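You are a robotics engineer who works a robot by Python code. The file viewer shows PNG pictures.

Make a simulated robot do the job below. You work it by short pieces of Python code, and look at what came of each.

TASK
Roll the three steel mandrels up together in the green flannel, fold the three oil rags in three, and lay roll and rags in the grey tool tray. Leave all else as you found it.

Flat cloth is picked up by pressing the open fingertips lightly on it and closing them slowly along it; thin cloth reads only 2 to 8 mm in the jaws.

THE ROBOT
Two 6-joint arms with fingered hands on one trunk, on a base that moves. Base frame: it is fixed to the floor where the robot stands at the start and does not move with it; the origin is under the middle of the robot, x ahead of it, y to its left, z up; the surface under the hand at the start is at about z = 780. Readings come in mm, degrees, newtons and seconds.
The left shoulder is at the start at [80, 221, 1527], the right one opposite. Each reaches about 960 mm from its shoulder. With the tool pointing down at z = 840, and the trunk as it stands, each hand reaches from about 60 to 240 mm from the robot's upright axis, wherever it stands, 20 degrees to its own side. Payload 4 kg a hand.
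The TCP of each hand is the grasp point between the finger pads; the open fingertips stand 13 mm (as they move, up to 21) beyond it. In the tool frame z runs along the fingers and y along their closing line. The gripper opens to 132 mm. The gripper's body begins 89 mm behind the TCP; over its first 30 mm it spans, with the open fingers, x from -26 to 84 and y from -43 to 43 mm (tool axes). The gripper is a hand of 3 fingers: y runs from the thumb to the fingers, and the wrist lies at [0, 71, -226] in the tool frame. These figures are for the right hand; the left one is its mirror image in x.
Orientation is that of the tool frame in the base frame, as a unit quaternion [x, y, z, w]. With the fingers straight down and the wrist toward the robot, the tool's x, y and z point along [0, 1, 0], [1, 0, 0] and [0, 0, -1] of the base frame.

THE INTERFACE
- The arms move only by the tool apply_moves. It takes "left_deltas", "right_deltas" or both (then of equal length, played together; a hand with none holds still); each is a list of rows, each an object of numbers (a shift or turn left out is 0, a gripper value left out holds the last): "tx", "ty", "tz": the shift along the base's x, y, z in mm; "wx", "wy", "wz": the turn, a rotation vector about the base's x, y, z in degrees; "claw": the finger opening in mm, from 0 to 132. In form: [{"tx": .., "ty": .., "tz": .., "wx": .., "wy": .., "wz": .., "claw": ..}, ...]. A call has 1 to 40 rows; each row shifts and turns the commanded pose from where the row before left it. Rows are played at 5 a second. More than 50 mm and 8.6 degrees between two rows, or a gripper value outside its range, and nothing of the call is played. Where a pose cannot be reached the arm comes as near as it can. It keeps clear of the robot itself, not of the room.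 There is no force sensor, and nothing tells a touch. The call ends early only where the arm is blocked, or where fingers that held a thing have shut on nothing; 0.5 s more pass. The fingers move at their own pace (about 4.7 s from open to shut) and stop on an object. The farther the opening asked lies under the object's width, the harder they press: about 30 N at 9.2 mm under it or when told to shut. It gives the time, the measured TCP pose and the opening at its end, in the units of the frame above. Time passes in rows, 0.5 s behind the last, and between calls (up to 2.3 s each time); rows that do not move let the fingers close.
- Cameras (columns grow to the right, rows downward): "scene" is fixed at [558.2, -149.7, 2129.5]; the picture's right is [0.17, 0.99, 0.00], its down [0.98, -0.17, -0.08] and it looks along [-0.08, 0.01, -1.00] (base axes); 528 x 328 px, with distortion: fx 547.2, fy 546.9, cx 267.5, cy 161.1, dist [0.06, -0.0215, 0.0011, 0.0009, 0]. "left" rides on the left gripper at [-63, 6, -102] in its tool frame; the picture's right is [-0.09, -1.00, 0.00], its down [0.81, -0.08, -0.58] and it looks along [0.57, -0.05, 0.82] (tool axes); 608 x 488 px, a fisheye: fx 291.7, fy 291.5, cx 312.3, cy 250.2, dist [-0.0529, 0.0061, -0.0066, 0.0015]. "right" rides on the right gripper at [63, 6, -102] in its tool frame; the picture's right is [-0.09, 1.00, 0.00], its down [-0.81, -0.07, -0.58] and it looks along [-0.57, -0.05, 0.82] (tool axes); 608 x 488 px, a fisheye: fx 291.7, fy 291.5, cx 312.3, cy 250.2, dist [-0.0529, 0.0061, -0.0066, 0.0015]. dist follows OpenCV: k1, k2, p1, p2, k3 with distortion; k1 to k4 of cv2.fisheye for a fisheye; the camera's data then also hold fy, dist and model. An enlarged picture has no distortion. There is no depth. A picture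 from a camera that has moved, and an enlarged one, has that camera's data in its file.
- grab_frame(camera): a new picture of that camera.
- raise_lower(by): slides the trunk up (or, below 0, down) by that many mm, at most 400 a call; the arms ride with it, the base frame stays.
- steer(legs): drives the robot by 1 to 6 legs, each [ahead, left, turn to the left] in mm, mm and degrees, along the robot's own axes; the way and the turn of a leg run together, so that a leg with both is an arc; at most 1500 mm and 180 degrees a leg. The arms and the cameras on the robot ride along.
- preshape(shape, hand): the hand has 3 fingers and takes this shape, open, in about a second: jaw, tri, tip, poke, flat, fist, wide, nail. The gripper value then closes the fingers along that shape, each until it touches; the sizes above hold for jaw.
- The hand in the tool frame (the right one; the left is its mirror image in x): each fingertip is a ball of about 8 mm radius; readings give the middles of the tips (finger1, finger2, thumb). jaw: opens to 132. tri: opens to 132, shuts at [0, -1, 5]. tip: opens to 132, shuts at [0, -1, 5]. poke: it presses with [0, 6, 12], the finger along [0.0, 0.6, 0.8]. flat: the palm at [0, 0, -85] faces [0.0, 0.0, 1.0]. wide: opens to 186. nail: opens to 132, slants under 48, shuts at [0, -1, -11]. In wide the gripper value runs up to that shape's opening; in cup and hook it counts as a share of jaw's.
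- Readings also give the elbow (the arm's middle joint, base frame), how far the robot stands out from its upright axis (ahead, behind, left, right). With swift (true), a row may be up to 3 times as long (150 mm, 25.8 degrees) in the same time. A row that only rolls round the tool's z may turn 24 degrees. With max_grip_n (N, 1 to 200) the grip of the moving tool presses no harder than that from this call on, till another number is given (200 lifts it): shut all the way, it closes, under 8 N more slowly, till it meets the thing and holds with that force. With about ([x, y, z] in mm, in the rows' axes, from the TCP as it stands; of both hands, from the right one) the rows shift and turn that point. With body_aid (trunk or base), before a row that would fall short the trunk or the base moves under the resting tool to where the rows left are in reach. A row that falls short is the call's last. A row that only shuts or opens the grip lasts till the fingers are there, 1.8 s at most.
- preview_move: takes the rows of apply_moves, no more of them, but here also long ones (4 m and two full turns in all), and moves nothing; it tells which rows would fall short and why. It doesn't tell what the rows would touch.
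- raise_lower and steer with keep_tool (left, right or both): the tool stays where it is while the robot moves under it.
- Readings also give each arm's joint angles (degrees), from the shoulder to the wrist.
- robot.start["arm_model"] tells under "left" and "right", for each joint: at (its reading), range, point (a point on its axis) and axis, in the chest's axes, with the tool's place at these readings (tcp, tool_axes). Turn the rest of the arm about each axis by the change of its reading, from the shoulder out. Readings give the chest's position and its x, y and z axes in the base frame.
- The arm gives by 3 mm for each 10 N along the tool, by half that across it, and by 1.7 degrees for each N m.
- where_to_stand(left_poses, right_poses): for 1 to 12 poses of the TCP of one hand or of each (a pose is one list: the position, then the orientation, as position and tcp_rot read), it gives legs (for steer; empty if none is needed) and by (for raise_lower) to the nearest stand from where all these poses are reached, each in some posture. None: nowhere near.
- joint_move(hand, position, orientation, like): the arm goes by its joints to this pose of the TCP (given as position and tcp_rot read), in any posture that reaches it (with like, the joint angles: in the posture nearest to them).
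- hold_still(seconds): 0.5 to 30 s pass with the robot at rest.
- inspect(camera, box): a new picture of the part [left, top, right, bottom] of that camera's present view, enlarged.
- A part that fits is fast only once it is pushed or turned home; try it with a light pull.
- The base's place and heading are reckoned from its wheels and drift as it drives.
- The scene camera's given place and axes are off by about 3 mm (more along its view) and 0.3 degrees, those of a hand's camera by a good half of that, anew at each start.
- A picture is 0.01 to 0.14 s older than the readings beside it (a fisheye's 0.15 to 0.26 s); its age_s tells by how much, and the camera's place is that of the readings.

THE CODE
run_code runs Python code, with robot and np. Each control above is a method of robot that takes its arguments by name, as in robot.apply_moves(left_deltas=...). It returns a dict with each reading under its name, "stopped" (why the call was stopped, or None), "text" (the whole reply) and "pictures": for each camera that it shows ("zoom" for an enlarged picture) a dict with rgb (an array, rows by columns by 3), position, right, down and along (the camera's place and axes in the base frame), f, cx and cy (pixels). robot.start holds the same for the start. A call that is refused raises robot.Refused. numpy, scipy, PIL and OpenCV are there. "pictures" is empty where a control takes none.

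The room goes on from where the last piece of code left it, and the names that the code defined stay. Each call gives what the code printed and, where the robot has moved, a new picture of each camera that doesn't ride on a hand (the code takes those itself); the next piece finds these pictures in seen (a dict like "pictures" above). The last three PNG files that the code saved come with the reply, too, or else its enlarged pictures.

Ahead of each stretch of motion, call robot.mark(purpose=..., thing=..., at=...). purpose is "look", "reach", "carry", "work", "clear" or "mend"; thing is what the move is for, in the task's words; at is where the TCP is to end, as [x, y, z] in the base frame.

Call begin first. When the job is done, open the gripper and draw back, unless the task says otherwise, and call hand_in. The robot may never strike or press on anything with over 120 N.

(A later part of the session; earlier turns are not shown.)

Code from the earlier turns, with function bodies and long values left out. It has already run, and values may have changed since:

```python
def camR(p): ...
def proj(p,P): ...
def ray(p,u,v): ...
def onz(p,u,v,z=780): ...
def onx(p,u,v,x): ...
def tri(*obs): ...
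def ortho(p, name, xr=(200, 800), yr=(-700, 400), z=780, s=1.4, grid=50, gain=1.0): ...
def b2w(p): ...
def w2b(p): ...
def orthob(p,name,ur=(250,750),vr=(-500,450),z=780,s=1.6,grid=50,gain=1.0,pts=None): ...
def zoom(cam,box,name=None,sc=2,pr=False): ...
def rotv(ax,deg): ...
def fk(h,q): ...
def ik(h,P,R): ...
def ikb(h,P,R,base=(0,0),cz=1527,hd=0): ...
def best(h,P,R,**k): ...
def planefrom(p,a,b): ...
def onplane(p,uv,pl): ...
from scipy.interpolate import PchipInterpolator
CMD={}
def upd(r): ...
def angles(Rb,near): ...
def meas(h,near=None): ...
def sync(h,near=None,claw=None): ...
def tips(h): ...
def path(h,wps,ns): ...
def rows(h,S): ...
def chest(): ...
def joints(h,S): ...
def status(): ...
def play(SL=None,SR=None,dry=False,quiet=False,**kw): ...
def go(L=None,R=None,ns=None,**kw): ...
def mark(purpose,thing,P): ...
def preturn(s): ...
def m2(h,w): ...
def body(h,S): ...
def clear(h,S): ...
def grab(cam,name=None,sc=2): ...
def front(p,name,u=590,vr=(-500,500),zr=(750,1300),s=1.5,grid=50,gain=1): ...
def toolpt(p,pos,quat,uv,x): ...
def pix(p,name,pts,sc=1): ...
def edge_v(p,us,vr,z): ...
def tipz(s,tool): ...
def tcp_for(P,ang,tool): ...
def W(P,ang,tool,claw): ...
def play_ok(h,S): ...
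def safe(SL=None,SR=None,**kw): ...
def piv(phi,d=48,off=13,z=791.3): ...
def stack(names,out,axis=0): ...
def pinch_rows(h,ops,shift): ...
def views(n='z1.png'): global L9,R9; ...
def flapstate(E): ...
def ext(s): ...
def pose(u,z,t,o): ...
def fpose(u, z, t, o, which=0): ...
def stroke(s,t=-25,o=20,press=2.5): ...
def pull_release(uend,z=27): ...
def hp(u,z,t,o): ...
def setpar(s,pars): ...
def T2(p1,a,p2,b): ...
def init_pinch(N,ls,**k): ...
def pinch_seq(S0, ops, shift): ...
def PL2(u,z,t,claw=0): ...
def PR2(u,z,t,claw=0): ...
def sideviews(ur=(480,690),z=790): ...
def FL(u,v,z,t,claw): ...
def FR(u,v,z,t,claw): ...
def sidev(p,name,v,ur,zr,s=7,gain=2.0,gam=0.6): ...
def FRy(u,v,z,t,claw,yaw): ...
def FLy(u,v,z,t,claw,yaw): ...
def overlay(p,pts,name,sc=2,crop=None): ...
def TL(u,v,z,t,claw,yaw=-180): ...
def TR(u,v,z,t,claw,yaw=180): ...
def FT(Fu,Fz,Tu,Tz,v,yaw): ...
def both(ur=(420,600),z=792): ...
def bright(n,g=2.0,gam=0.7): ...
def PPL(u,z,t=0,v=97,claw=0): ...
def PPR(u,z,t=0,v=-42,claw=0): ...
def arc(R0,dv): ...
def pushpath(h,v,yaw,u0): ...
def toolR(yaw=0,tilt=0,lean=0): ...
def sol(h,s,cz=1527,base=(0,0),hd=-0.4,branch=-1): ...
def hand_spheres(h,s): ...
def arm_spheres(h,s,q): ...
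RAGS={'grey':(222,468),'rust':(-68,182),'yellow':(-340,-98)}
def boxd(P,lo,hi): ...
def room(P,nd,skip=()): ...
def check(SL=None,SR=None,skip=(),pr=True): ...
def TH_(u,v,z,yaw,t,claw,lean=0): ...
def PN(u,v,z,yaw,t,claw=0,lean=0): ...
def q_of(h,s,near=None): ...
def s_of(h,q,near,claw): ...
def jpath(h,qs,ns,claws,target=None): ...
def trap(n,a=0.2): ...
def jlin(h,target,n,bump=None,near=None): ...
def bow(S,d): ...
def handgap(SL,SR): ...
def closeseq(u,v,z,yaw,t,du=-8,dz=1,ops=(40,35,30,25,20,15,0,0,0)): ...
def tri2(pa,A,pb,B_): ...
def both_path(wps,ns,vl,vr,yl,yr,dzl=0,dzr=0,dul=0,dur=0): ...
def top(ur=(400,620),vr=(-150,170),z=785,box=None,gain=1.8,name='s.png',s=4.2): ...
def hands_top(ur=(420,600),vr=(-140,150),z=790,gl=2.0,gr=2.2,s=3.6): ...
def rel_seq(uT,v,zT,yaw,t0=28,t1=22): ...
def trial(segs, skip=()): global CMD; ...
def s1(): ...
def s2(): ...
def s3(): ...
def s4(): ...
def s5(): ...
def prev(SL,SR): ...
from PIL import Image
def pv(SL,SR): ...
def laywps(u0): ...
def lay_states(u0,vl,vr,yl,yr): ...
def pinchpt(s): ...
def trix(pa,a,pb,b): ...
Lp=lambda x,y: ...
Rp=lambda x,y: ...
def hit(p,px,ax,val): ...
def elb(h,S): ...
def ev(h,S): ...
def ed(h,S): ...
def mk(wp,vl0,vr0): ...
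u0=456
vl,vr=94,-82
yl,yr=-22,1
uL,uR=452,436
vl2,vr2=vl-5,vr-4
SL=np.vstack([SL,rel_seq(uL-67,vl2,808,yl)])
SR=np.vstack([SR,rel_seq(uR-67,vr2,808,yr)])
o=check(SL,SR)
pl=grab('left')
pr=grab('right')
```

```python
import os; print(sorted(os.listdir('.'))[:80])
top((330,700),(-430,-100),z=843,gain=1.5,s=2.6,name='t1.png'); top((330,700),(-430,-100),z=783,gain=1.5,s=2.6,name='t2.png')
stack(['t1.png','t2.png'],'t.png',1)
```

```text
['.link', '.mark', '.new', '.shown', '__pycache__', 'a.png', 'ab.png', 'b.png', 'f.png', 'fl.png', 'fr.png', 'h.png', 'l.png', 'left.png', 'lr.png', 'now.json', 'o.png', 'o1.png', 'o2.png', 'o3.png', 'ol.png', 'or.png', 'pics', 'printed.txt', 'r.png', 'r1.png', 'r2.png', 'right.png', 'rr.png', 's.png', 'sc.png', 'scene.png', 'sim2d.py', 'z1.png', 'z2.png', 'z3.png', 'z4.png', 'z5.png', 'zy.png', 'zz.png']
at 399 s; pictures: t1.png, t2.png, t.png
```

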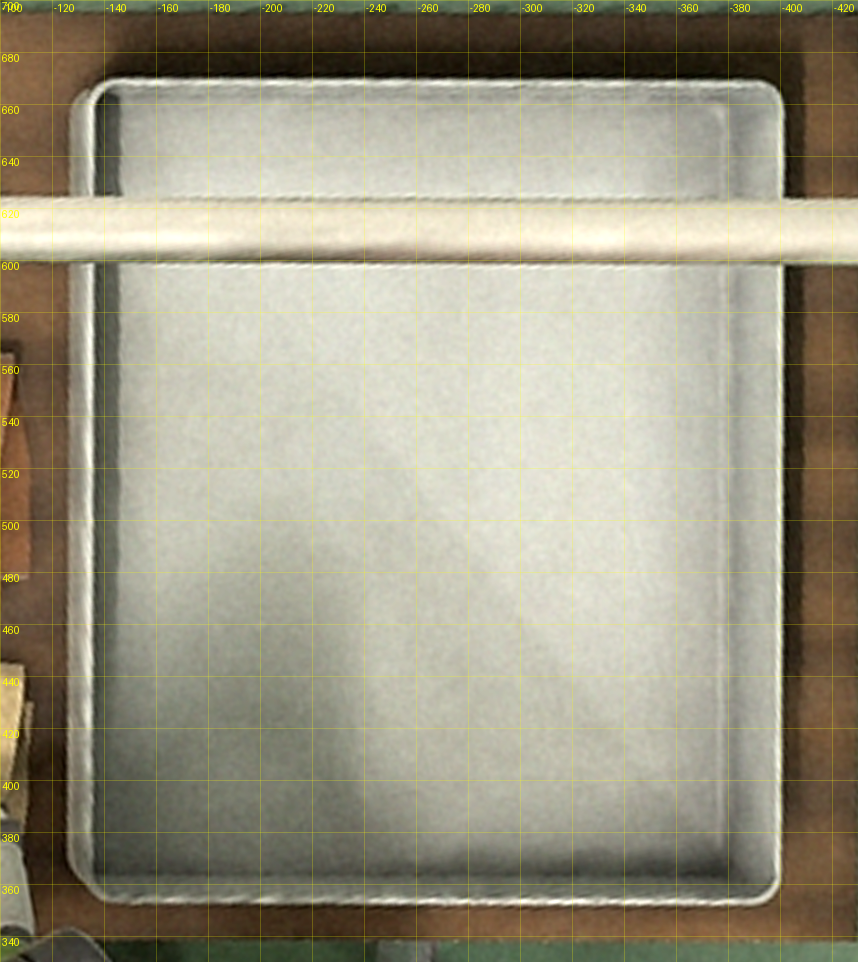

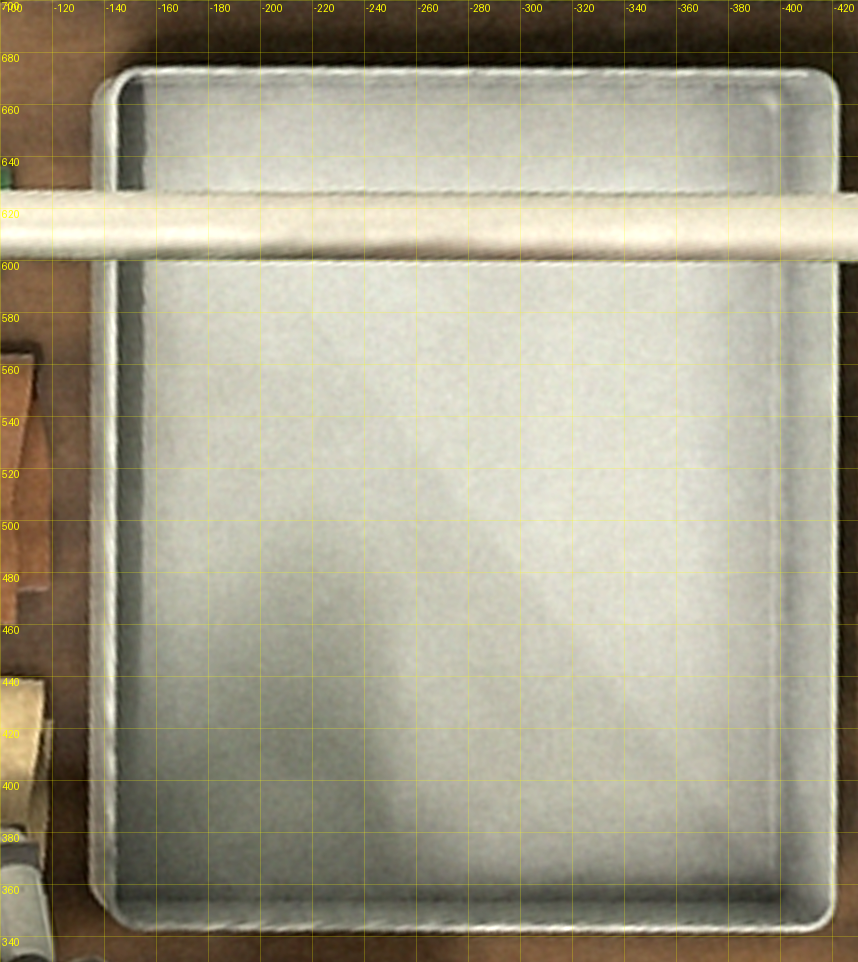

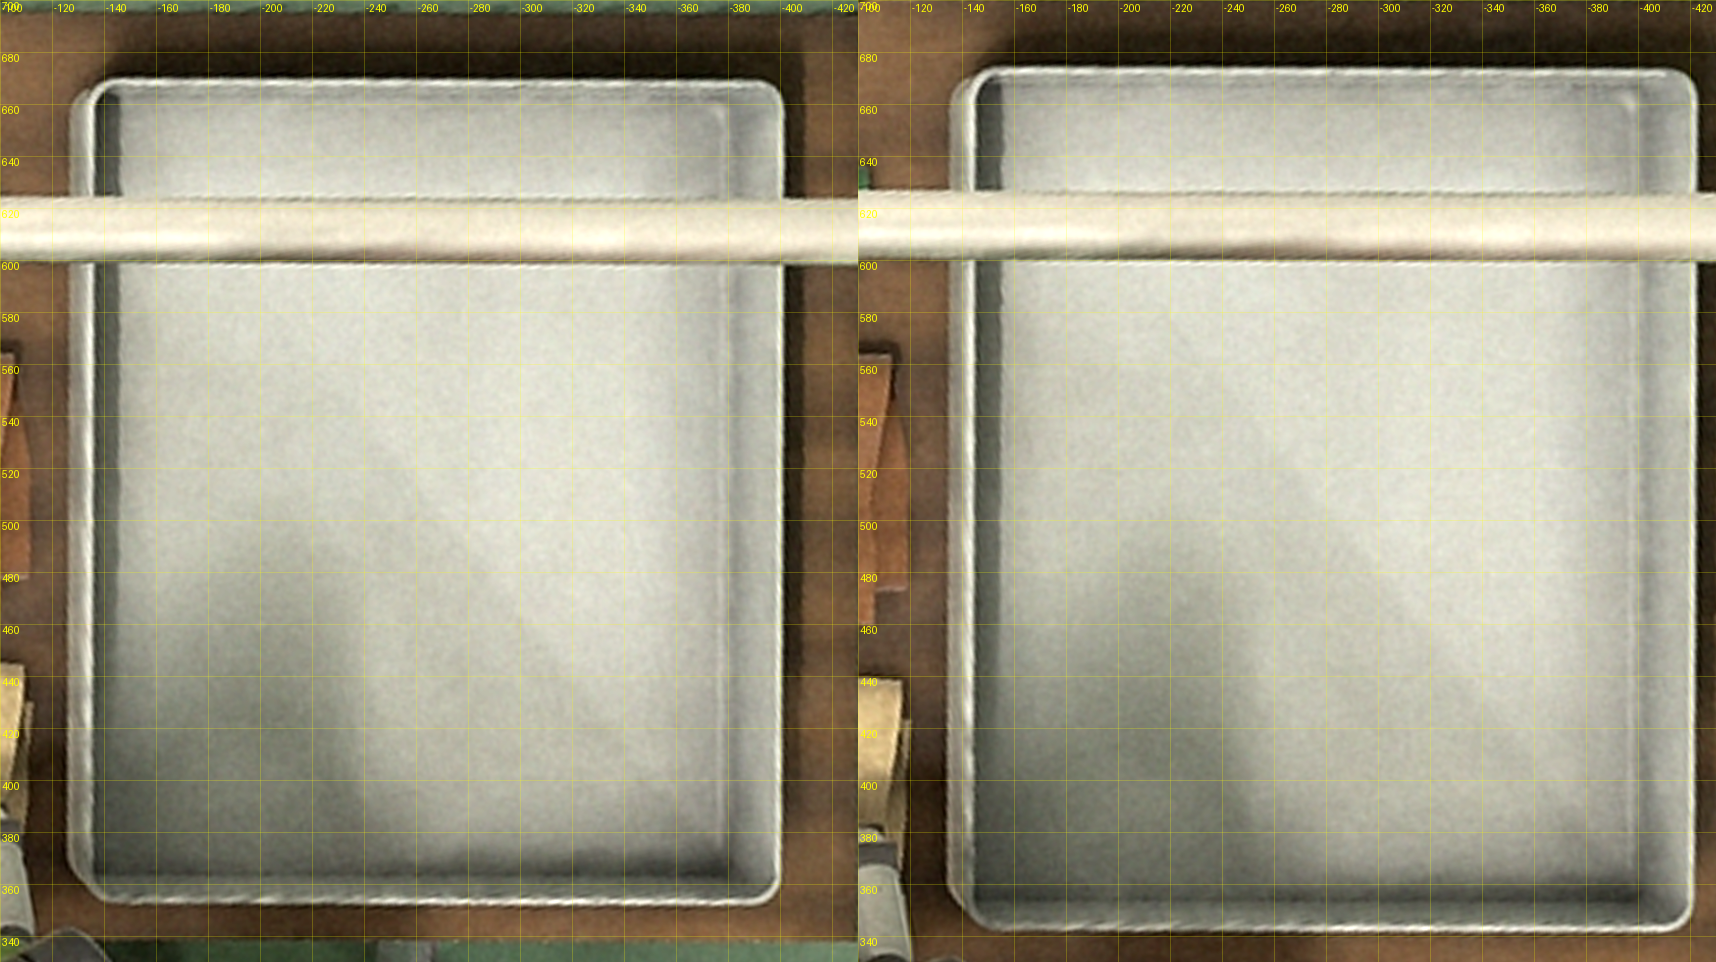

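```python
def room(P,nd,skip=()):
    o={'bench':boxd(P[nd:],(324,-455,700),(700,900,781)),'tips':(P[:nd,2]-P[:nd,3]).min()-780.3,'edge':boxd(P[:nd],(325,-455,700),(700,334,780.3)),'wall':(700-P[:,0]-P[:,3]).min(),'rwall':(P[:,1]-P[:,3]+462).min(),'rail':boxd(P,(590,-400,1203),(612,560,1225))}
    o['trayN']=boxd(P,(349,-406,781),(355,-135,844)); o['trayF']=boxd(P,(663,-406,781),(669,-135,844)); o['trayL']=boxd(P,(349,-141,781),(669,-135,844)); o['trayR']=boxd(P,(349,-406,781),(669,-401,844))
    return o
for uP in (440,470,500,540):
  for yl_,yr_ in ((-18,4),(-12,10)):
    A=np.vstack([[PN(450,0,930,yl_,40)],[PN(uP+50,-184,930,yl_,35)],[PN(uP+45,-184,860,yl_,32)],[PN(uP,-184,815,yl_,28)],rel_seq(uP-7,-184,813,yl_)])
    Bq=np.vstack([[PN(450,-176,930,yr_,40)],[PN(uP+50,-360,930,yr_,35)],[PN(uP+45,-360,860,yr_,32)],[PN(uP,-360,815,yr_,28)],rel_seq(uP-7,-360,813,yr_)])
    print('---',uP,yl_,yr_)
    try:
        o=check(A,Bq,pr=False); print({k:v for k,v in o.items() if v[0]<30 and 'tips' not in k and 'edge' not in k and 'dq' not in k}); print(pv(A,Bq))
    except Exception as e: print(e)
```

```text
--- 440 -18 4
{'left trayN': (-11, 8), 'left trayL': (12, 3), 'left margin': (19, 0), 'right trayN': (-11, 7), 'right trayR': (20, 3), 'right margin': (13, 1), 'hands': (8, 8)}
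OK
--- 440 -12 10
{'left trayN': (-11, 7), 'left trayL': (18, 3), 'left margin': (19, 0), 'right rwall': (27, 1), 'right trayN': (-11, 7), 'right trayR': (18, 3), 'right margin': (14, 1), 'hands': (5, 8)}
OK
--- 470 -18 4
{'left trayN': (13, 8), 'left trayL': (12, 3), 'left margin': (19, 0), 'right trayN': (11, 8), 'right trayR': (20, 3), 'right margin': (14, 1), 'hands': (8, 8)}
OK
--- 470 -12 10
{'left trayN': (12, 8), 'left trayL': (18, 3), 'left margin': (19, 0), 'right rwall': (27, 1), 'right trayN': (12, 8), 'right trayR': (18, 3), 'right margin': (14, 1), 'hands': (5, 8)}
OK
--- 500 -18 4
{'left trayL': (26, 2), 'left margin': (19, 0), 'left unreachable': (-999, 8), 'right trayR': (20, 3), 'right margin': (14, 1), 'hands': (21, 2)}
left hand would fall short: row 4, 5, 6, 7 (row 4: the arm is stretched; short by 9.0 mm and 1.0 degrees; the last pose is in reach with the trunk moved by -100.0 mm; with body_aid the robot looks for a place from which the rows a
--- 500 -12 10
{'left margin': (19, 0), 'left unreachable': (-999, 8), 'right rwall': (27, 1), 'right trayR': (18, 3), 'right margin': (15, 1), 'hands': (19, 2)}
left hand would fall short: row 4, 5, 6, 7, 8 (row 4: the arm is stretched; short by 20.0 mm and 1.0 degrees; the last pose is in reach with the trunk moved by -100.0 mm; with body_aid the robot looks for a place from which the ro
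--- 540 -18 4
{'left rail': (21, 1), 'left margin': (19, 0), 'left unreachable': (-999, 8), 'right rail': (24, 1), 'right trayR': (20, 3), 'right margin': (16, 1), 'hands': (23, 1)}
left hand would fall short: row 3, 4, 5, 6, 7, 8, 9 (row 3: the arm is stretched; short by 21.0 mm and 1.0 degrees; the last pose is in reach with the trunk moved by -150.0 mm; with body_aid the robot looks for a place from which 
--- 540 -12 10
{'left rail': (23, 1), 'left margin': (19, 0), 'left unreachable': (-999, 8), 'right rwall': (27, 1), 'right rail': (23, 1), 'right trayR': (18, 3), 'right margin': (16, 1), 'hands': (21, 1)}
left hand would fall short: row 3, 4, 5, 6, 7, 8, 9 (row 3: the arm is stretched; short by 24.0 mm and 1.0 degrees; the last pose is in reach with the trunk moved by -150.0 mm; with body_aid the robot looks for a place from which
at 399 s; pictures: scene
```

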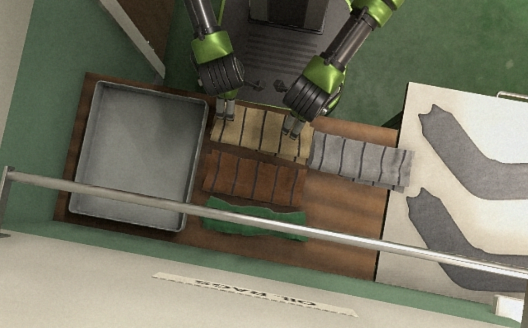

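```python
gl,gr=-13,2; vl,vr=95,-88
def seqF(h,wps,ns,yaw_list=None):
    # interpolate in finger-reference space: wps rows (u,v,z,tilt,claw,yaw)
    s=CMD[h]; f=s[:3]+toolR(*s[3:6])@np.array((0,s[6]/2+8,5))
    K=np.array([[*f,s[4],s[6],s[3]]]+[list(w) for w in wps],float); t=np.concatenate([[0],np.cumsum(ns)]).astype(float)
    te=np.concatenate([[-1],t,[t[-1]+1]]); Ke=np.vstack([K[0],K,K[-1]])
    X=PchipInterpolator(te,Ke)(np.arange(1,int(t[-1])+1))
    return np.array([FLy(*x) for x in X])
def lin_claw(S,c0,c1,n):
    return S
SL=seqF('left',[(383,86,825,22,48,-17),(384,vl,818,23,68,gl),(384,vl,794.5,24,68,gl),(366,vl,794.5,28,68,gl)],[4,4,4,3])
SR=seqF('right',[(373,-87,825,22,48,1),(376,vr,818,23,68,gr),(376,vr,795,24,68,gr),(358,vr,795,28,68,gr)],[4,4,4,3])
print(np.round(SL[:,6])); o=check(SL,SR); print(pv(SL,SR))
for S,h in ((SL,'left'),(SR,'right')):
    print([tuple(np.round(hand_spheres(h,s)[0][14,[0,2]]).astype(int).tolist()) for s in S])
```

```text
[29. 35. 42. 48. 54. 61. 66. 68. 68. 68. 68. 68. 68. 68. 68.]
left end q [-27, -18, 89, 3, -83, 14]
right end q [-33, -17, 89, 6, -82, 30]
left {'tips': (-34, 14), 'edge': (6, 11), 'margin': (17, 0), '-dq': (-3, 13), 'minu': (223, 14)}
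right {'tips': (-34, 14), 'edge': (7, 14), 'trayN': (23, 13), 'trayL': (23, 13), 'margin': (19, 0), '-dq': (-3, 13), 'minu': (213, 14)}
hands (8, 0)
OK
[(343, 807), (338, 806), (331, 804), (325, 802), (320, 799), (314, 794), (310, 790), (308, 786), (308, 780), (308, 772), (308, 765), (308, 761), (304, 759), (297, 757), (293, 756)]
[(327, 807), (323, 806), (318, 804), (313, 802), (308, 799), (303, 794), (299, 790), (298, 786), (298, 781), (298, 773), (298, 765), (298, 762), (295, 760), (287, 757), (283, 756)]
at 399 s; pictures: scene
```

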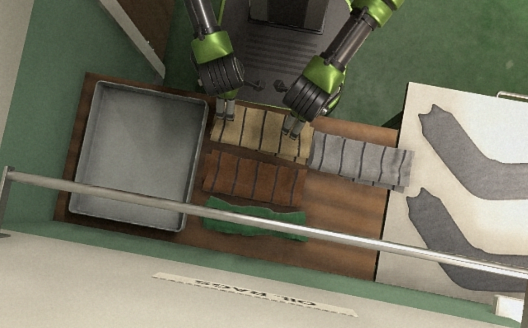

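```python
def seqF(h,wps,ns,claws=None):
    s=CMD[h]; f=s[:3]+toolR(*s[3:6])@np.array((0,s[6]/2+8,5))
    K=np.array([[*f,s[4],s[6],s[3]]]+[list(w) for w in wps],float); t=np.concatenate([[0],np.cumsum(ns)]).astype(float)
    te=np.concatenate([[-1],t,[t[-1]+1]]); Ke=np.vstack([K[0],K,K[-1]]); tt=np.arange(1,int(t[-1])+1)
    X=PchipInterpolator(te,Ke)(tt); X[:,4]=np.interp(tt,t,K[:,4])
    return np.array([FLy(*x) for x in X])
SL=seqF('left',[(383,88,825,22,48,-16),(384,vl,820,23,68,gl),(384,vl,794.5,24,68,gl),(366,vl,794.5,28,68,gl)],[4,4,4,3])
SR=seqF('right',[(373,-87,825,22,48,1),(376,vr,820,23,68,gr),(376,vr,795,24,68,gr),(358,vr,795,28,68,gr)],[4,4,4,3])
assert pv(SL,SR)=='OK'
mark('reach','folded yellow oil rag',SL[-1])
r=safe(SL,SR)
pl=grab('left'); pr=grab('right')
Image.fromarray(np.clip(np.hstack([pl['rgb'],pr['rgb']])*1.4,0,255).astype('uint8')).save('h.png')
Zs=top((300,500),(-160,170),z=788,gain=1.4,s=3.4)
```

```text
left cmd [327.6, 103.9, 779.2, -13.0, 28.0, 0.0, 68.0] 
    meas [328.3, 103.6, 778.0, -12.9, 27.9, -0.0, 67.2] q [-27.5, -17.9, 0.0, 88.7, 3.1, -82.5, 14.0] 
    tips [[364.0, 83.3, 792.8], [370.4, 106.5, 793.4], [293.5, 112.2, 754.3]]
right cmd [318.6, -89.4, 779.7, 2.0, 28.0, 0.0, 68.0] 
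    meas [317.6, -89.4, 777.3, 1.9, 27.8, -0.0, 67.8] q [-33.9, -17.5, 0.0, 88.3, 6.4, -81.2, 30.4] 
    tips [[356.3, -75.9, 793.1], [357.9, -100.1, 792.1], [280.9, -90.4, 754.3]]
t 402.2 chest [0.7, -0.3, 1527.2] base [-2.6, -0.8, -20.8] stopped None
at 402 s; pictures: scene, h.png, s.png
```

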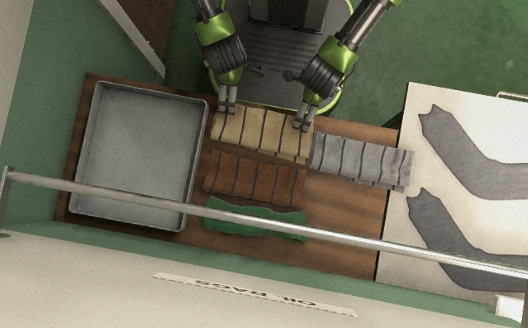

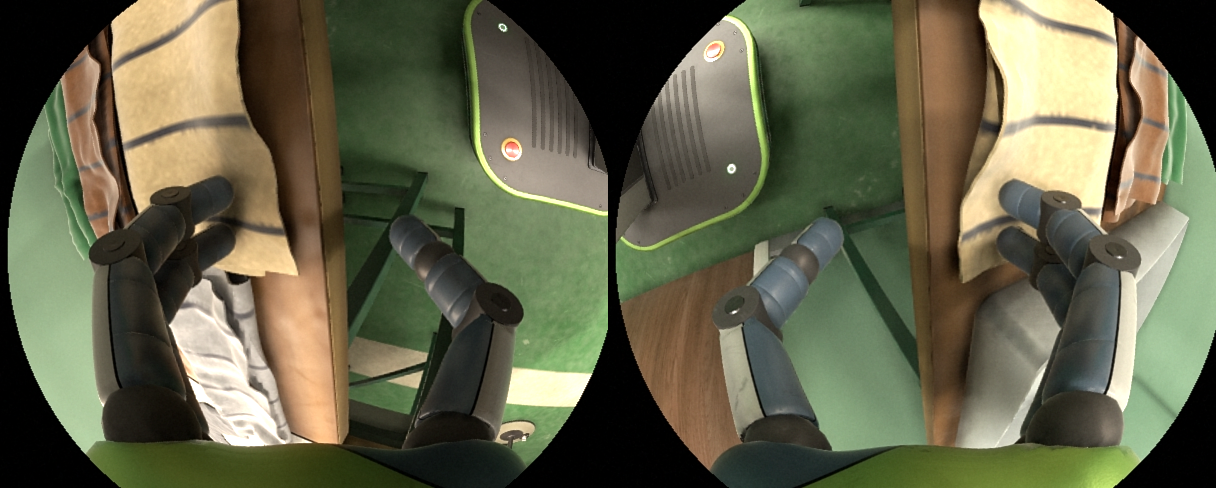

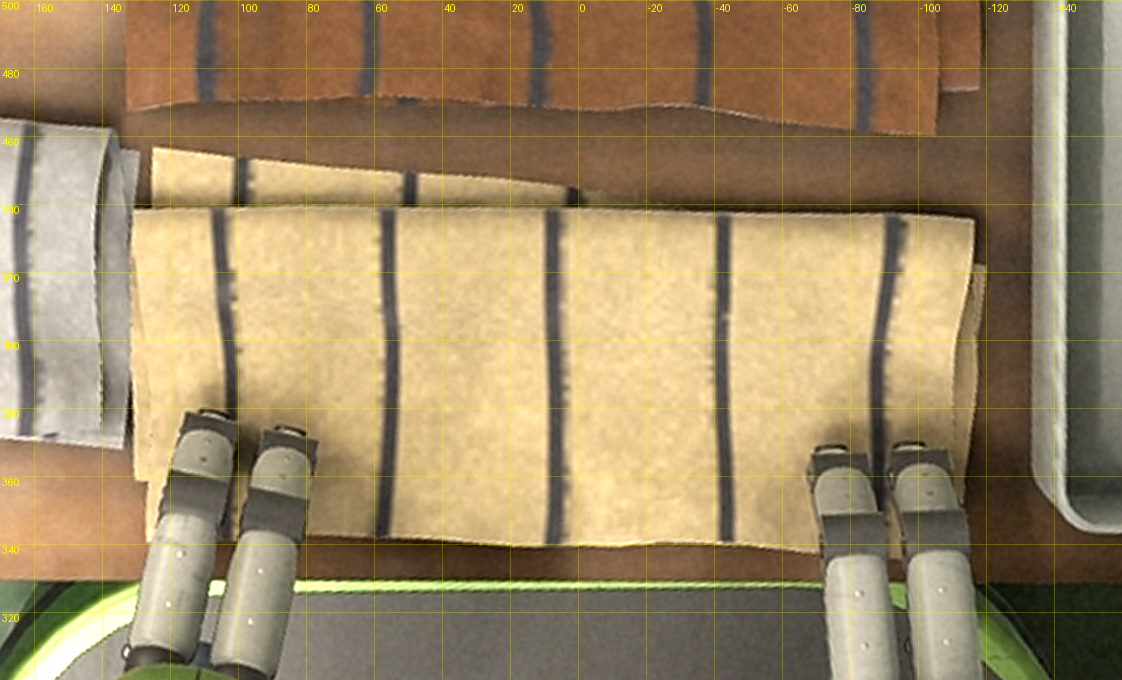

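```python
SL=seqF('left',[(376,vl,801,25.5,68,gl),(385,vl,797,24,68,gl),(385,vl,790.3,24,68,gl),(367,vl,790.3,28,68,gl)],[2,1,2,4])
SR=seqF('right',[(368,vr,801,25.5,68,gr),(377,vr,797,24,68,gr),(377,vr,790.8,24,68,gr),(359,vr,790.8,28,68,gr)],[2,1,2,4])
o=check(SL,SR,pr=False); print(o['left edge'],o['right edge'])
mark('mend','folded yellow oil rag',SL[-1])
r=safe(SL,SR)
pl=grab('left'); pr=grab('right')
Image.fromarray(np.clip(np.hstack([pl['rgb'],pr['rgb']])*1.4,0,255).astype('uint8')).save('h.png')
Zs=top((300,500),(-160,170),z=788,gain=1.4,s=3.4)
```

```text
(2, 4) (2, 4)
left cmd [328.6, 103.9, 775.0, -13.0, 28.0, 0.0, 68.0] 
    meas [330.7, 103.7, 774.2, -12.7, 28.1, -0.2, 68.3] q [-27.2, -17.4, 0.0, 87.7, 3.1, -81.7, 13.8] 
    tips [[367.1, 82.2, 789.7], [373.1, 106.5, 789.8], [296.0, 112.0, 750.4]]
right cmd [319.6, -89.4, 775.5, 2.0, 28.0, 0.0, 68.0] 
    meas [320.0, -88.9, 774.5, 1.8, 27.9, 0.0, 68.6] q [-33.8, -17.1, 0.0, 87.5, 6.4, -80.6, 30.2] 
    tips [[359.8, -75.4, 790.6], [361.4, -99.9, 791.2], [283.3, -89.9, 751.4]]
t 404.5 chest [1.1, -0.3, 1527.2] base [-2.6, -0.8, -20.8] stopped None
at 405 s; pictures: scene, h.png, s.png
```

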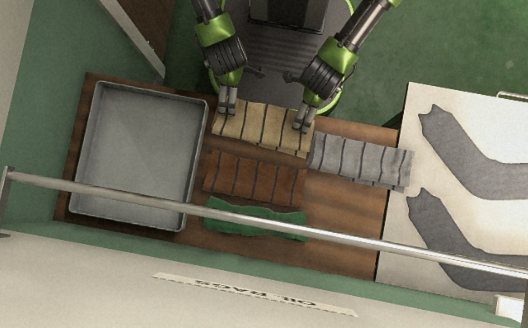

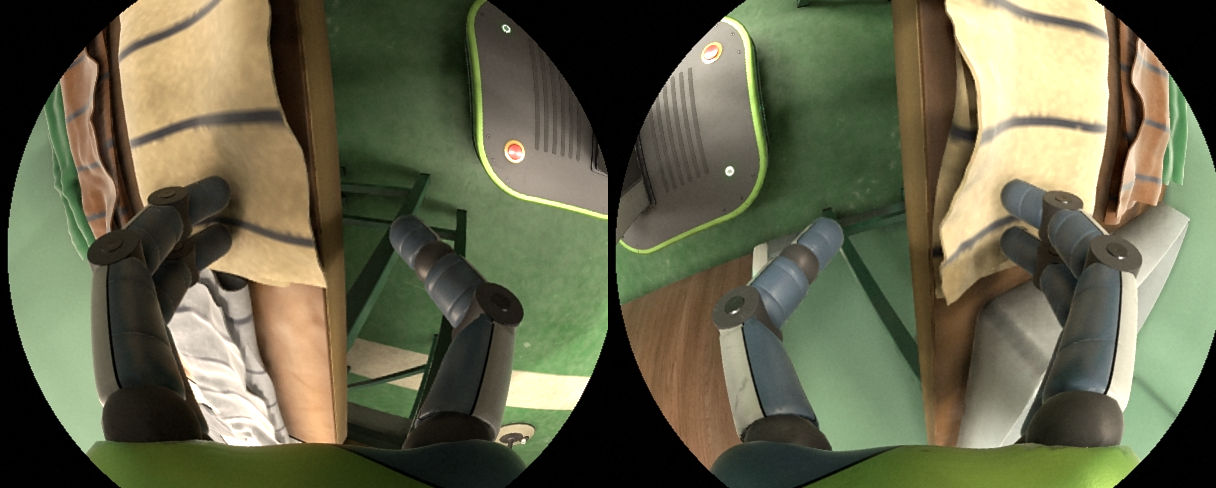

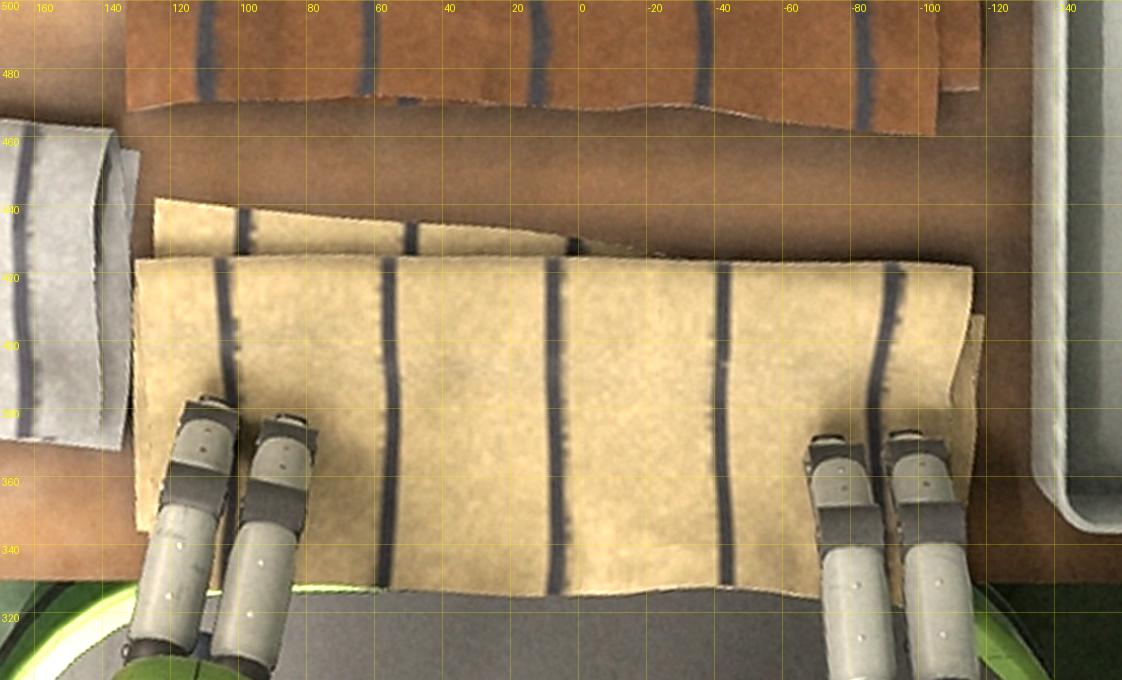

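```python
SL=seqF('left',[(326,vl,790.5,45,48,gl)],[6])
SR=seqF('right',[(325,vr,790.8,45,48,gr)],[6])
o=check(SL,SR); assert pv(SL,SR)=='OK'
mark('work','slide folded yellow oil rag to the bench edge',SL[-1])
r=safe(SL,SR)
views()
Zs=top((260,460),(-160,170),z=788,gain=1.4,s=3.4)
```

```text
left end q [-39, -27, 89, -3, -57, 28]
right end q [-49, -24, 87, -4, -60, 49]
left {'tips': (-45, 4), 'edge': (2, 0), 'margin': (35, 0), '|q5|': (57, 5), '-dq': (-6, 3), 'minu': (132, 5)}
right {'tips': (-45, 4), 'edge': (2, 0), 'trayN': (23, 0), 'trayL': (23, 0), 'margin': (36, 0), '-dq': (-5, 3), 'minu': (127, 5)}
hands (27, 0)
left cmd [300.5, 100.9, 771.4, -13.0, 45.0, 0.0, 48.0] 
    meas [301.0, 100.6, 770.5, -13.2, 44.8, -0.0, 45.4] q [-39.6, -26.7, 0.0, 88.6, -2.5, -57.5, 27.8] 
    tips [[323.4, 83.0, 788.7], [330.6, 105.9, 790.6], [282.8, 104.1, 748.3]]
right cmd [298.9, -88.9, 771.7, 2.0, 45.0, 0.0, 48.0] 
    meas [298.2, -89.0, 770.1, 1.9, 45.0, 0.1, 46.7] q [-49.7, -24.2, 0.0, 87.0, -4.2, -59.4, 49.8] 
    tips [[323.4, -76.3, 788.8], [325.3, -100.1, 790.6], [279.6, -89.5, 746.3]]
t 406.4 chest [0.4, -0.2, 1527.2] base [-2.6, -0.8, -20.8] stopped None
at 407 s; pictures: scene, z1.png, z2.png, s.png
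```

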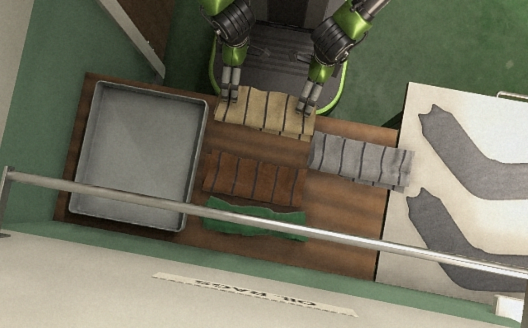

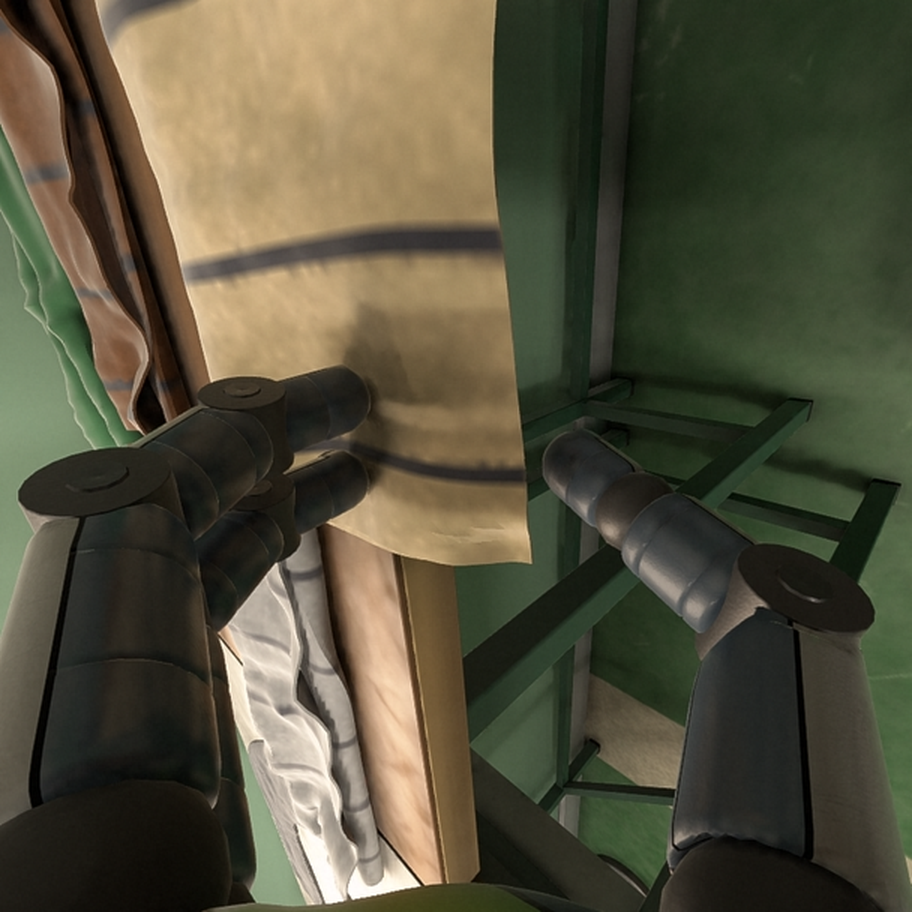

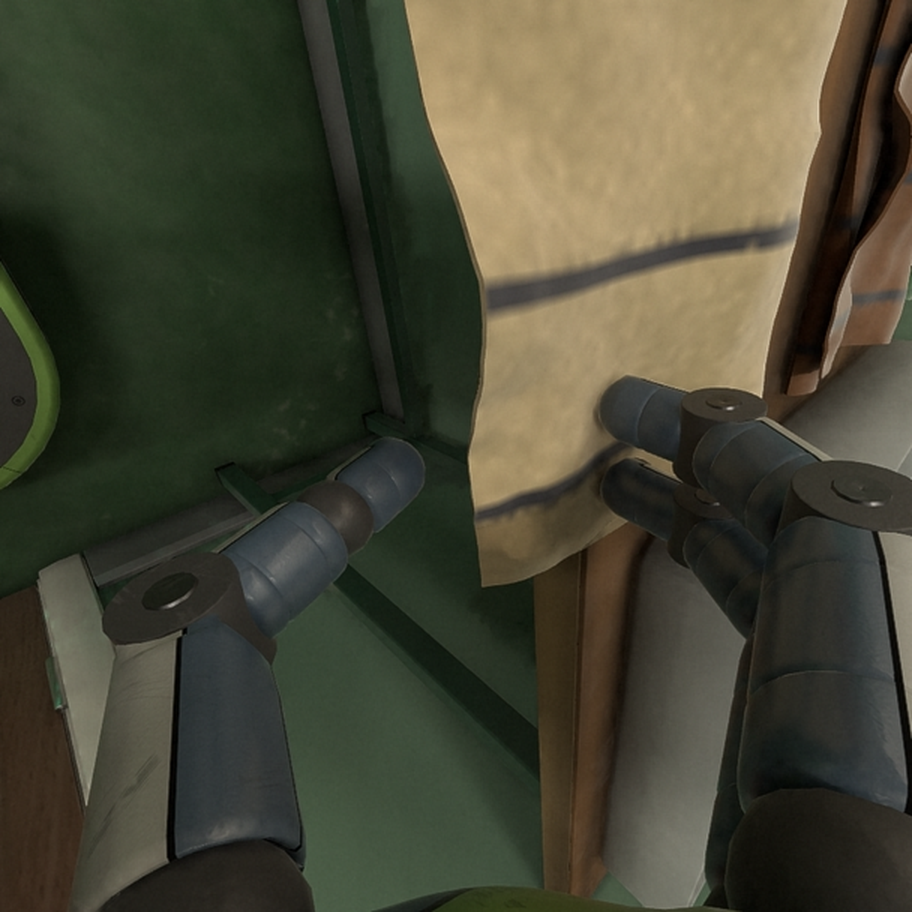

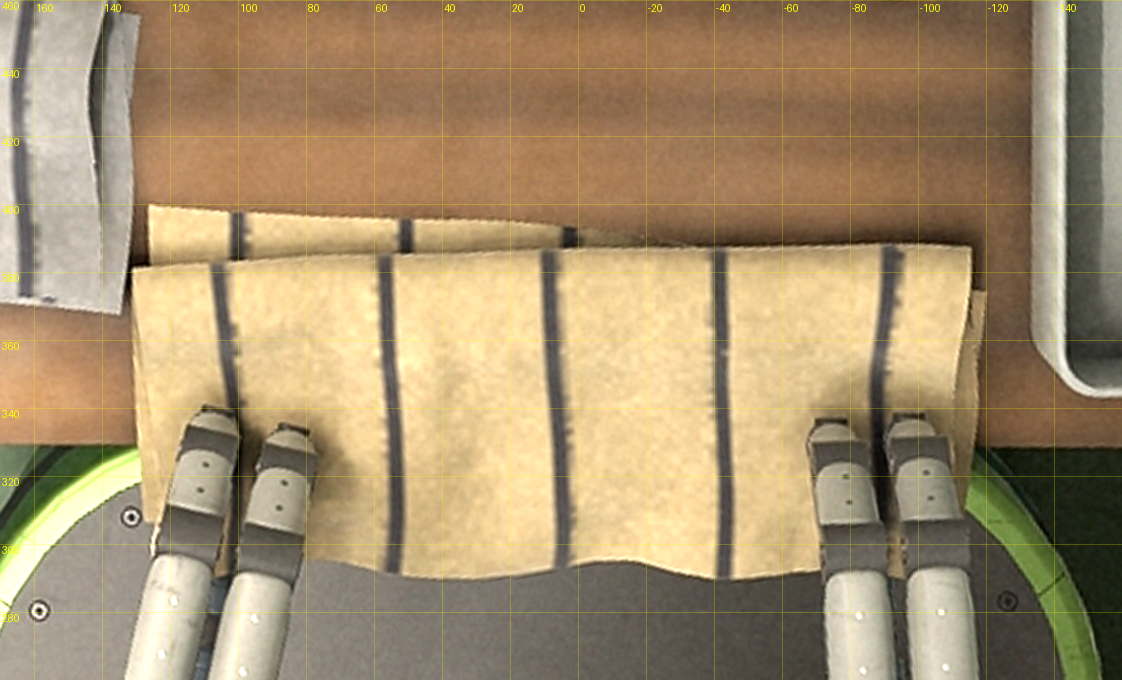

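```python
Za=zoom('left',[130,60,490,420]); Zb=zoom('right',[120,60,480,420]); k=Za['rgb'].shape[1]/912
for Z,px,sc in ((Za,(502,240),(292,54.5)),(Zb,(487,298),(290,-43))):
    A=w2b(np.array(Z['position'])+100*ray(Z,px[0]*k,px[1]*k))
    print(tri2(Z,A,Zs,[sc[0]-2.6,sc[1]-4,788]))
def onv(Z,px,v):
    o=w2b(Z['position']); d=w2b(ray(Z,px[0]*k,px[1]*k)); return np.round(o+d*(v-o[1])/d[1],1)
print(onv(Za,(525,475),99),onv(Za,(531,563),123),onv(Zb,(476,515),-90),onv(Zb,(482,586),-115))
```

```text
(array([285.9,  51.5, 771.3]), array([1., 1.]))
(array([286.1, -46.4, 780.8]), array([1.1, 1.1]))
[282.6  99.  770. ] [282.4 123.  768.5] [280.3 -90.  777.4] [ 281.8 -115.   774.1]
at 407 s; pictures: 938_zoom.png, 939_zoom.png
```

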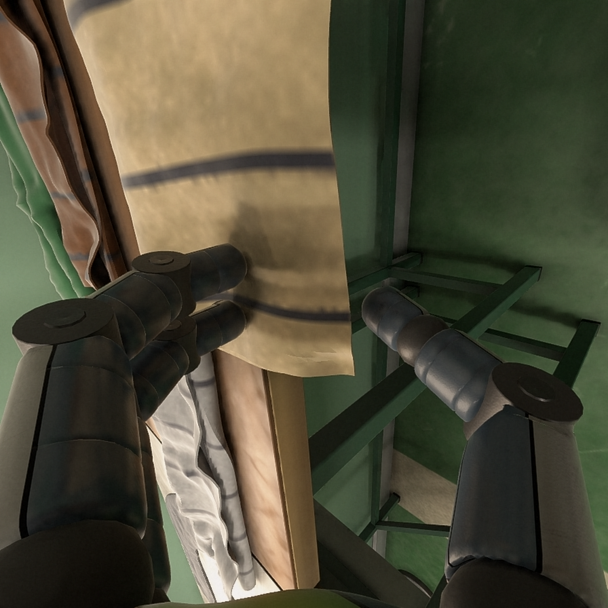

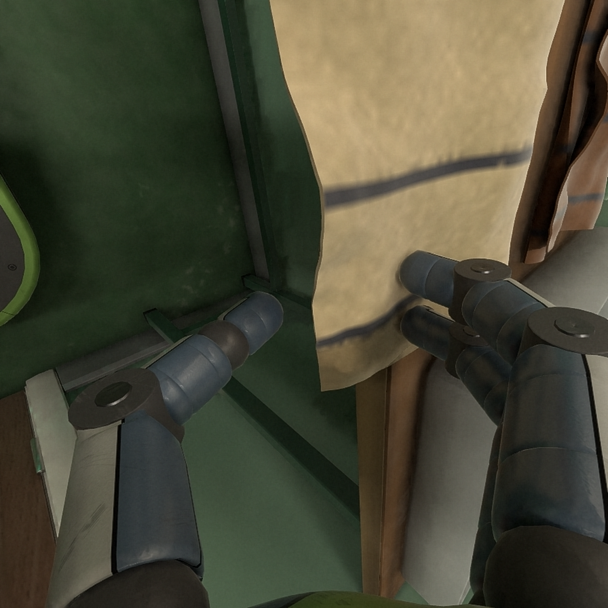

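```python
def edge_close(h,u,v,z,yaw,c0=48):
    ops=np.concatenate([np.linspace(c0,12,8)[1:],[0,0,0]]); n=len(ops); out=[]
    t0=CMD[h][4]
    for i,o in enumerate(ops):
        t=np.interp(i,[-1,3,6,n-1],[t0,56,55,52]); f=np.interp(i,[3,n-2],[0,1])
        oo=o if o else max(5,12-4*(i-6))
        s=FLy(u-3*f,v,z+1.5*f,t,oo,yaw); s[6]=o; out.append(s)
    return np.array(out)
SL=edge_close('left',326,vl,790.5,gl); SR=edge_close('right',325,vr,790.8,gr)
o=check(SL,SR); assert pv(SL,SR)=='OK'
print([tuple(np.round(hand_spheres('left',s)[0][14,[0,2]]).astype(int).tolist()) for s in SL])
mark('reach','folded yellow oil rag',SL[-1])
r=safe(SL,SR)
views()
```

```text
left end q [-42, -28, 89, -7, -51, 33]
right end q [-52, -25, 88, -11, -55, 56]
left {'tips': (-43, 0), 'edge': (0, 7), 'margin': (38, 9), '|q5|': (44, 3), '-dq': (-4, 0), 'minu': (104, 3)}
right {'tips': (-42, 0), 'edge': (2, 7), 'trayN': (34, 1), 'trayL': (34, 1), 'margin': (41, 9), '|q5|': (51, 3), '-dq': (-4, 3), 'minu': (99, 3)}
hands (29, 9)
[(286, 747), (292, 749), (297, 752), (301, 755), (303, 759), (305, 764), (307, 769), (311, 776), (311, 777), (311, 778)]
left cmd [312.9, 97.3, 786.8, -13.0, 52.0, 0.0, 0.0] 
    meas [313.5, 96.9, 786.7, -12.9, 52.0, -0.0, 0.0] q [-42.4, -28.1, 0.0, 89.4, -7.5, -51.1, 33.7] 
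    tips [[322.1, 83.2, 790.0], [327.9, 106.3, 790.1], [312.1, 97.1, 777.8]]
right cmd [311.6, -88.4, 787.1, 2.0, 52.0, 0.0, 0.0] 
    meas [310.7, -87.4, 786.8, 1.8, 52.3, 0.2, 0.0] q [-53.4, -25.2, 0.0, 87.7, -11.6, -55.2, 57.6] 
    tips [[321.4, -75.3, 789.4], [322.8, -99.0, 790.3], [309.4, -87.7, 777.0]]
t 409.3 chest [-0.3, 0.0, 1527.4] base [-2.6, -0.8, -20.8] stopped None
at 410 s; pictures: scene, z1.png, z2.png
```

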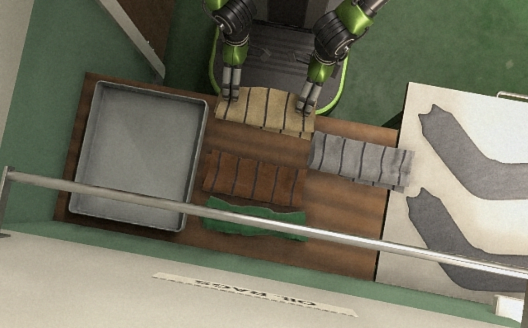

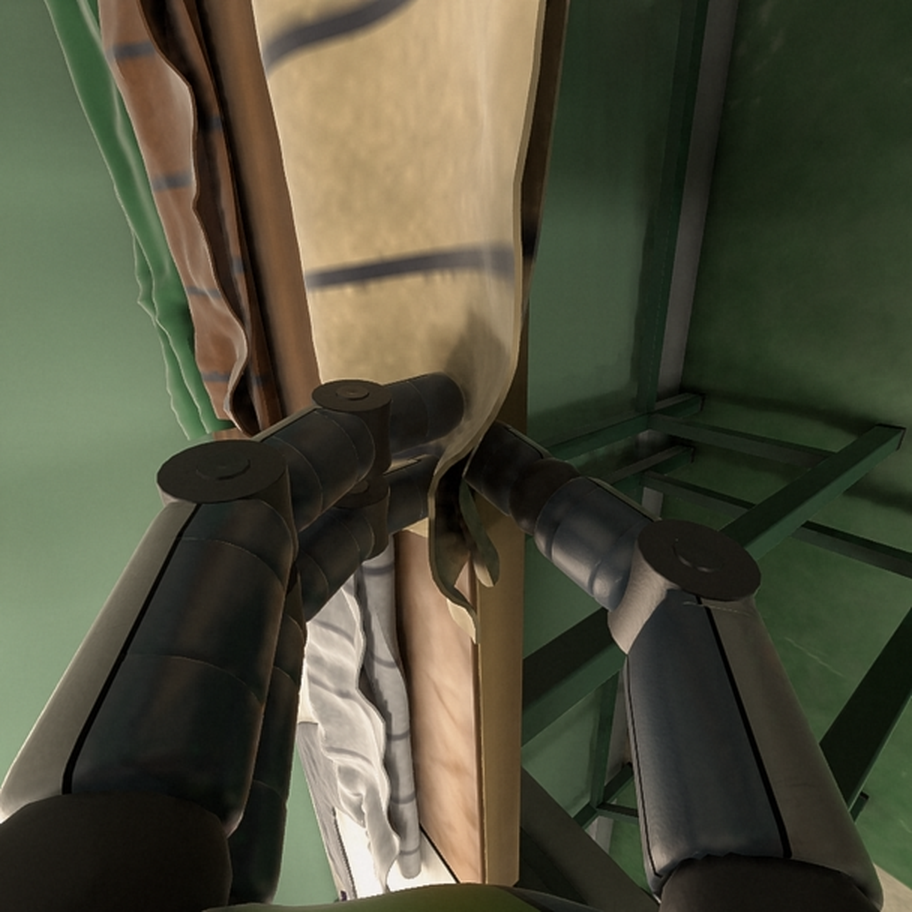

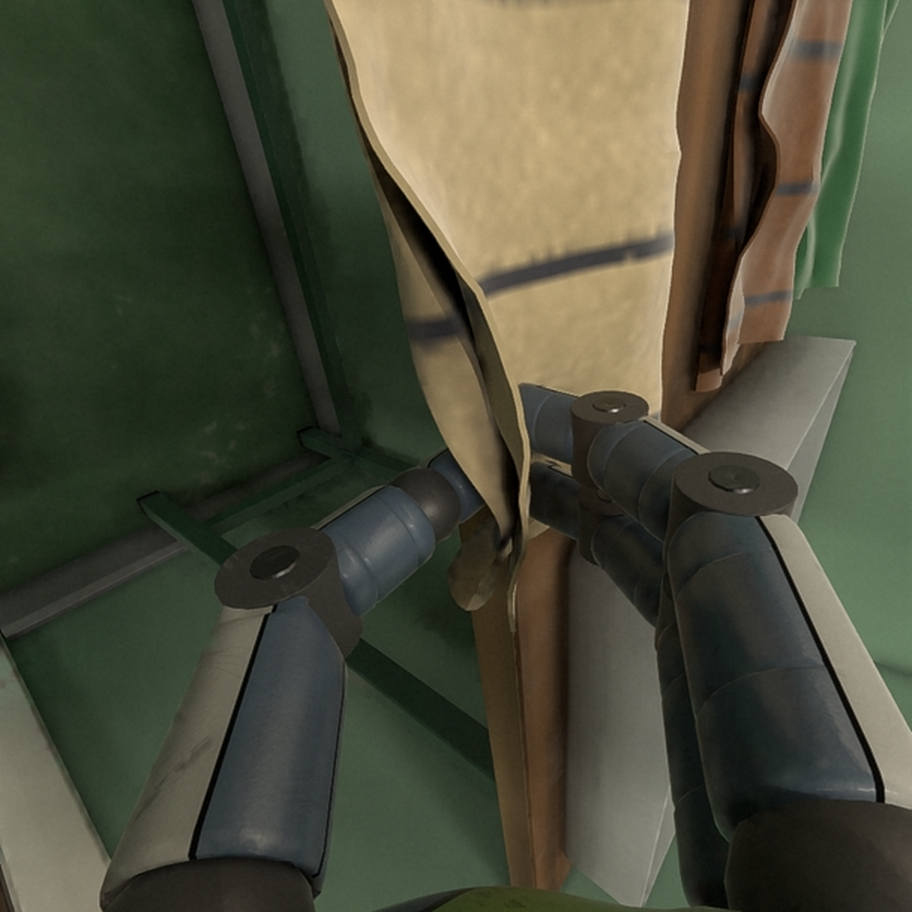

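```python
def carry(wl,wr,ns):
    return path('left',[PN(*w) for w in wl],ns),path('right',[PN(*w) for w in wr],ns)
TL,TR=-183,-361; tl,tr=-17,5
SL,SR=carry([(328,95,830,gl,50),(385,85,925,gl,46),(465,-50,945,-15,40),(505,TL,922,tl,36)],[(327,-88,830,gr,50),(385,-97,925,gr,46),(465,-230,945,3,40),(505,TR,922,tr,36)],[3,4,5,5])
o=check(SL,SR); print(pv(SL,SR)); assert pv(SL,SR)=='OK'
mark('carry','folded yellow oil rag',SL[-1])
r=safe(SL,SR)
pl=grab('left'); pr=grab('right')
Image.fromarray(np.clip(np.hstack([pl['rgb'],pr['rgb']])*1.4,0,255).astype('uint8')).save('h.png')
orthob(pl,'ol.png',ur=(330,680),vr=(-290,-110),z=843,s=2.8,grid=20,gain=1.5)
orthob(pr,'or.png',ur=(330,680),vr=(-430,-250),z=843,s=2.8,grid=20,gain=1.7)
stack(['ol.png','or.png'],'o.png',1)
Zs=top((400,680),(-430,-110),z=860,gain=1.4,s=3)
```

```text
left end q [-47, 22, 66, 2, -92, 30]
right end q [23, 0, 96, -2, -99, -28]
left {'tips': (-6, 0), 'edge': (4, 0), 'margin': (17, 12), '|q5|': (53, 0), '-dq': (-8, 14), 'minu': (123, 0)}
right {'tips': (-6, 0), 'edge': (5, 0), 'rwall': (32, 16), 'trayN': (29, 2), 'trayL': (29, 2), 'margin': (15, 13), '|q5|': (57, 0), '-dq': (-9, 9), 'minu': (118, 0)}
hands (24, 8)
OK
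left cmd [502.9, -182.4, 924.1, -17.0, 36.0, 0.0, 0.0] 
    meas [503.6, -182.6, 922.3, -16.9, 36.0, 0.1, 0.0] q [-47.4, 21.9, 0.0, 66.7, 1.9, -92.0, 30.6] 
    tips [[510.2, -197.1, 922.2], [518.1, -174.7, 922.9], [501.8, -181.7, 915.2]]
right cmd [502.8, -361.2, 924.1, 5.0, 36.0, 0.0, 0.0] 
    meas [502.3, -361.4, 921.7, 4.9, 36.0, -0.2, 0.0] q [22.7, -1.2, 0.0, 96.8, -2.1, -98.9, -27.9] 
    tips [[509.6, -348.9, 920.6], [512.3, -372.6, 920.9], [499.8, -361.9, 916.0]]
t 414.6 chest [2.1, -2.7, 1527.2] base [-2.6, -0.8, -20.8] stopped None
at 415 s; pictures: scene, or.png, o.png, s.png
```

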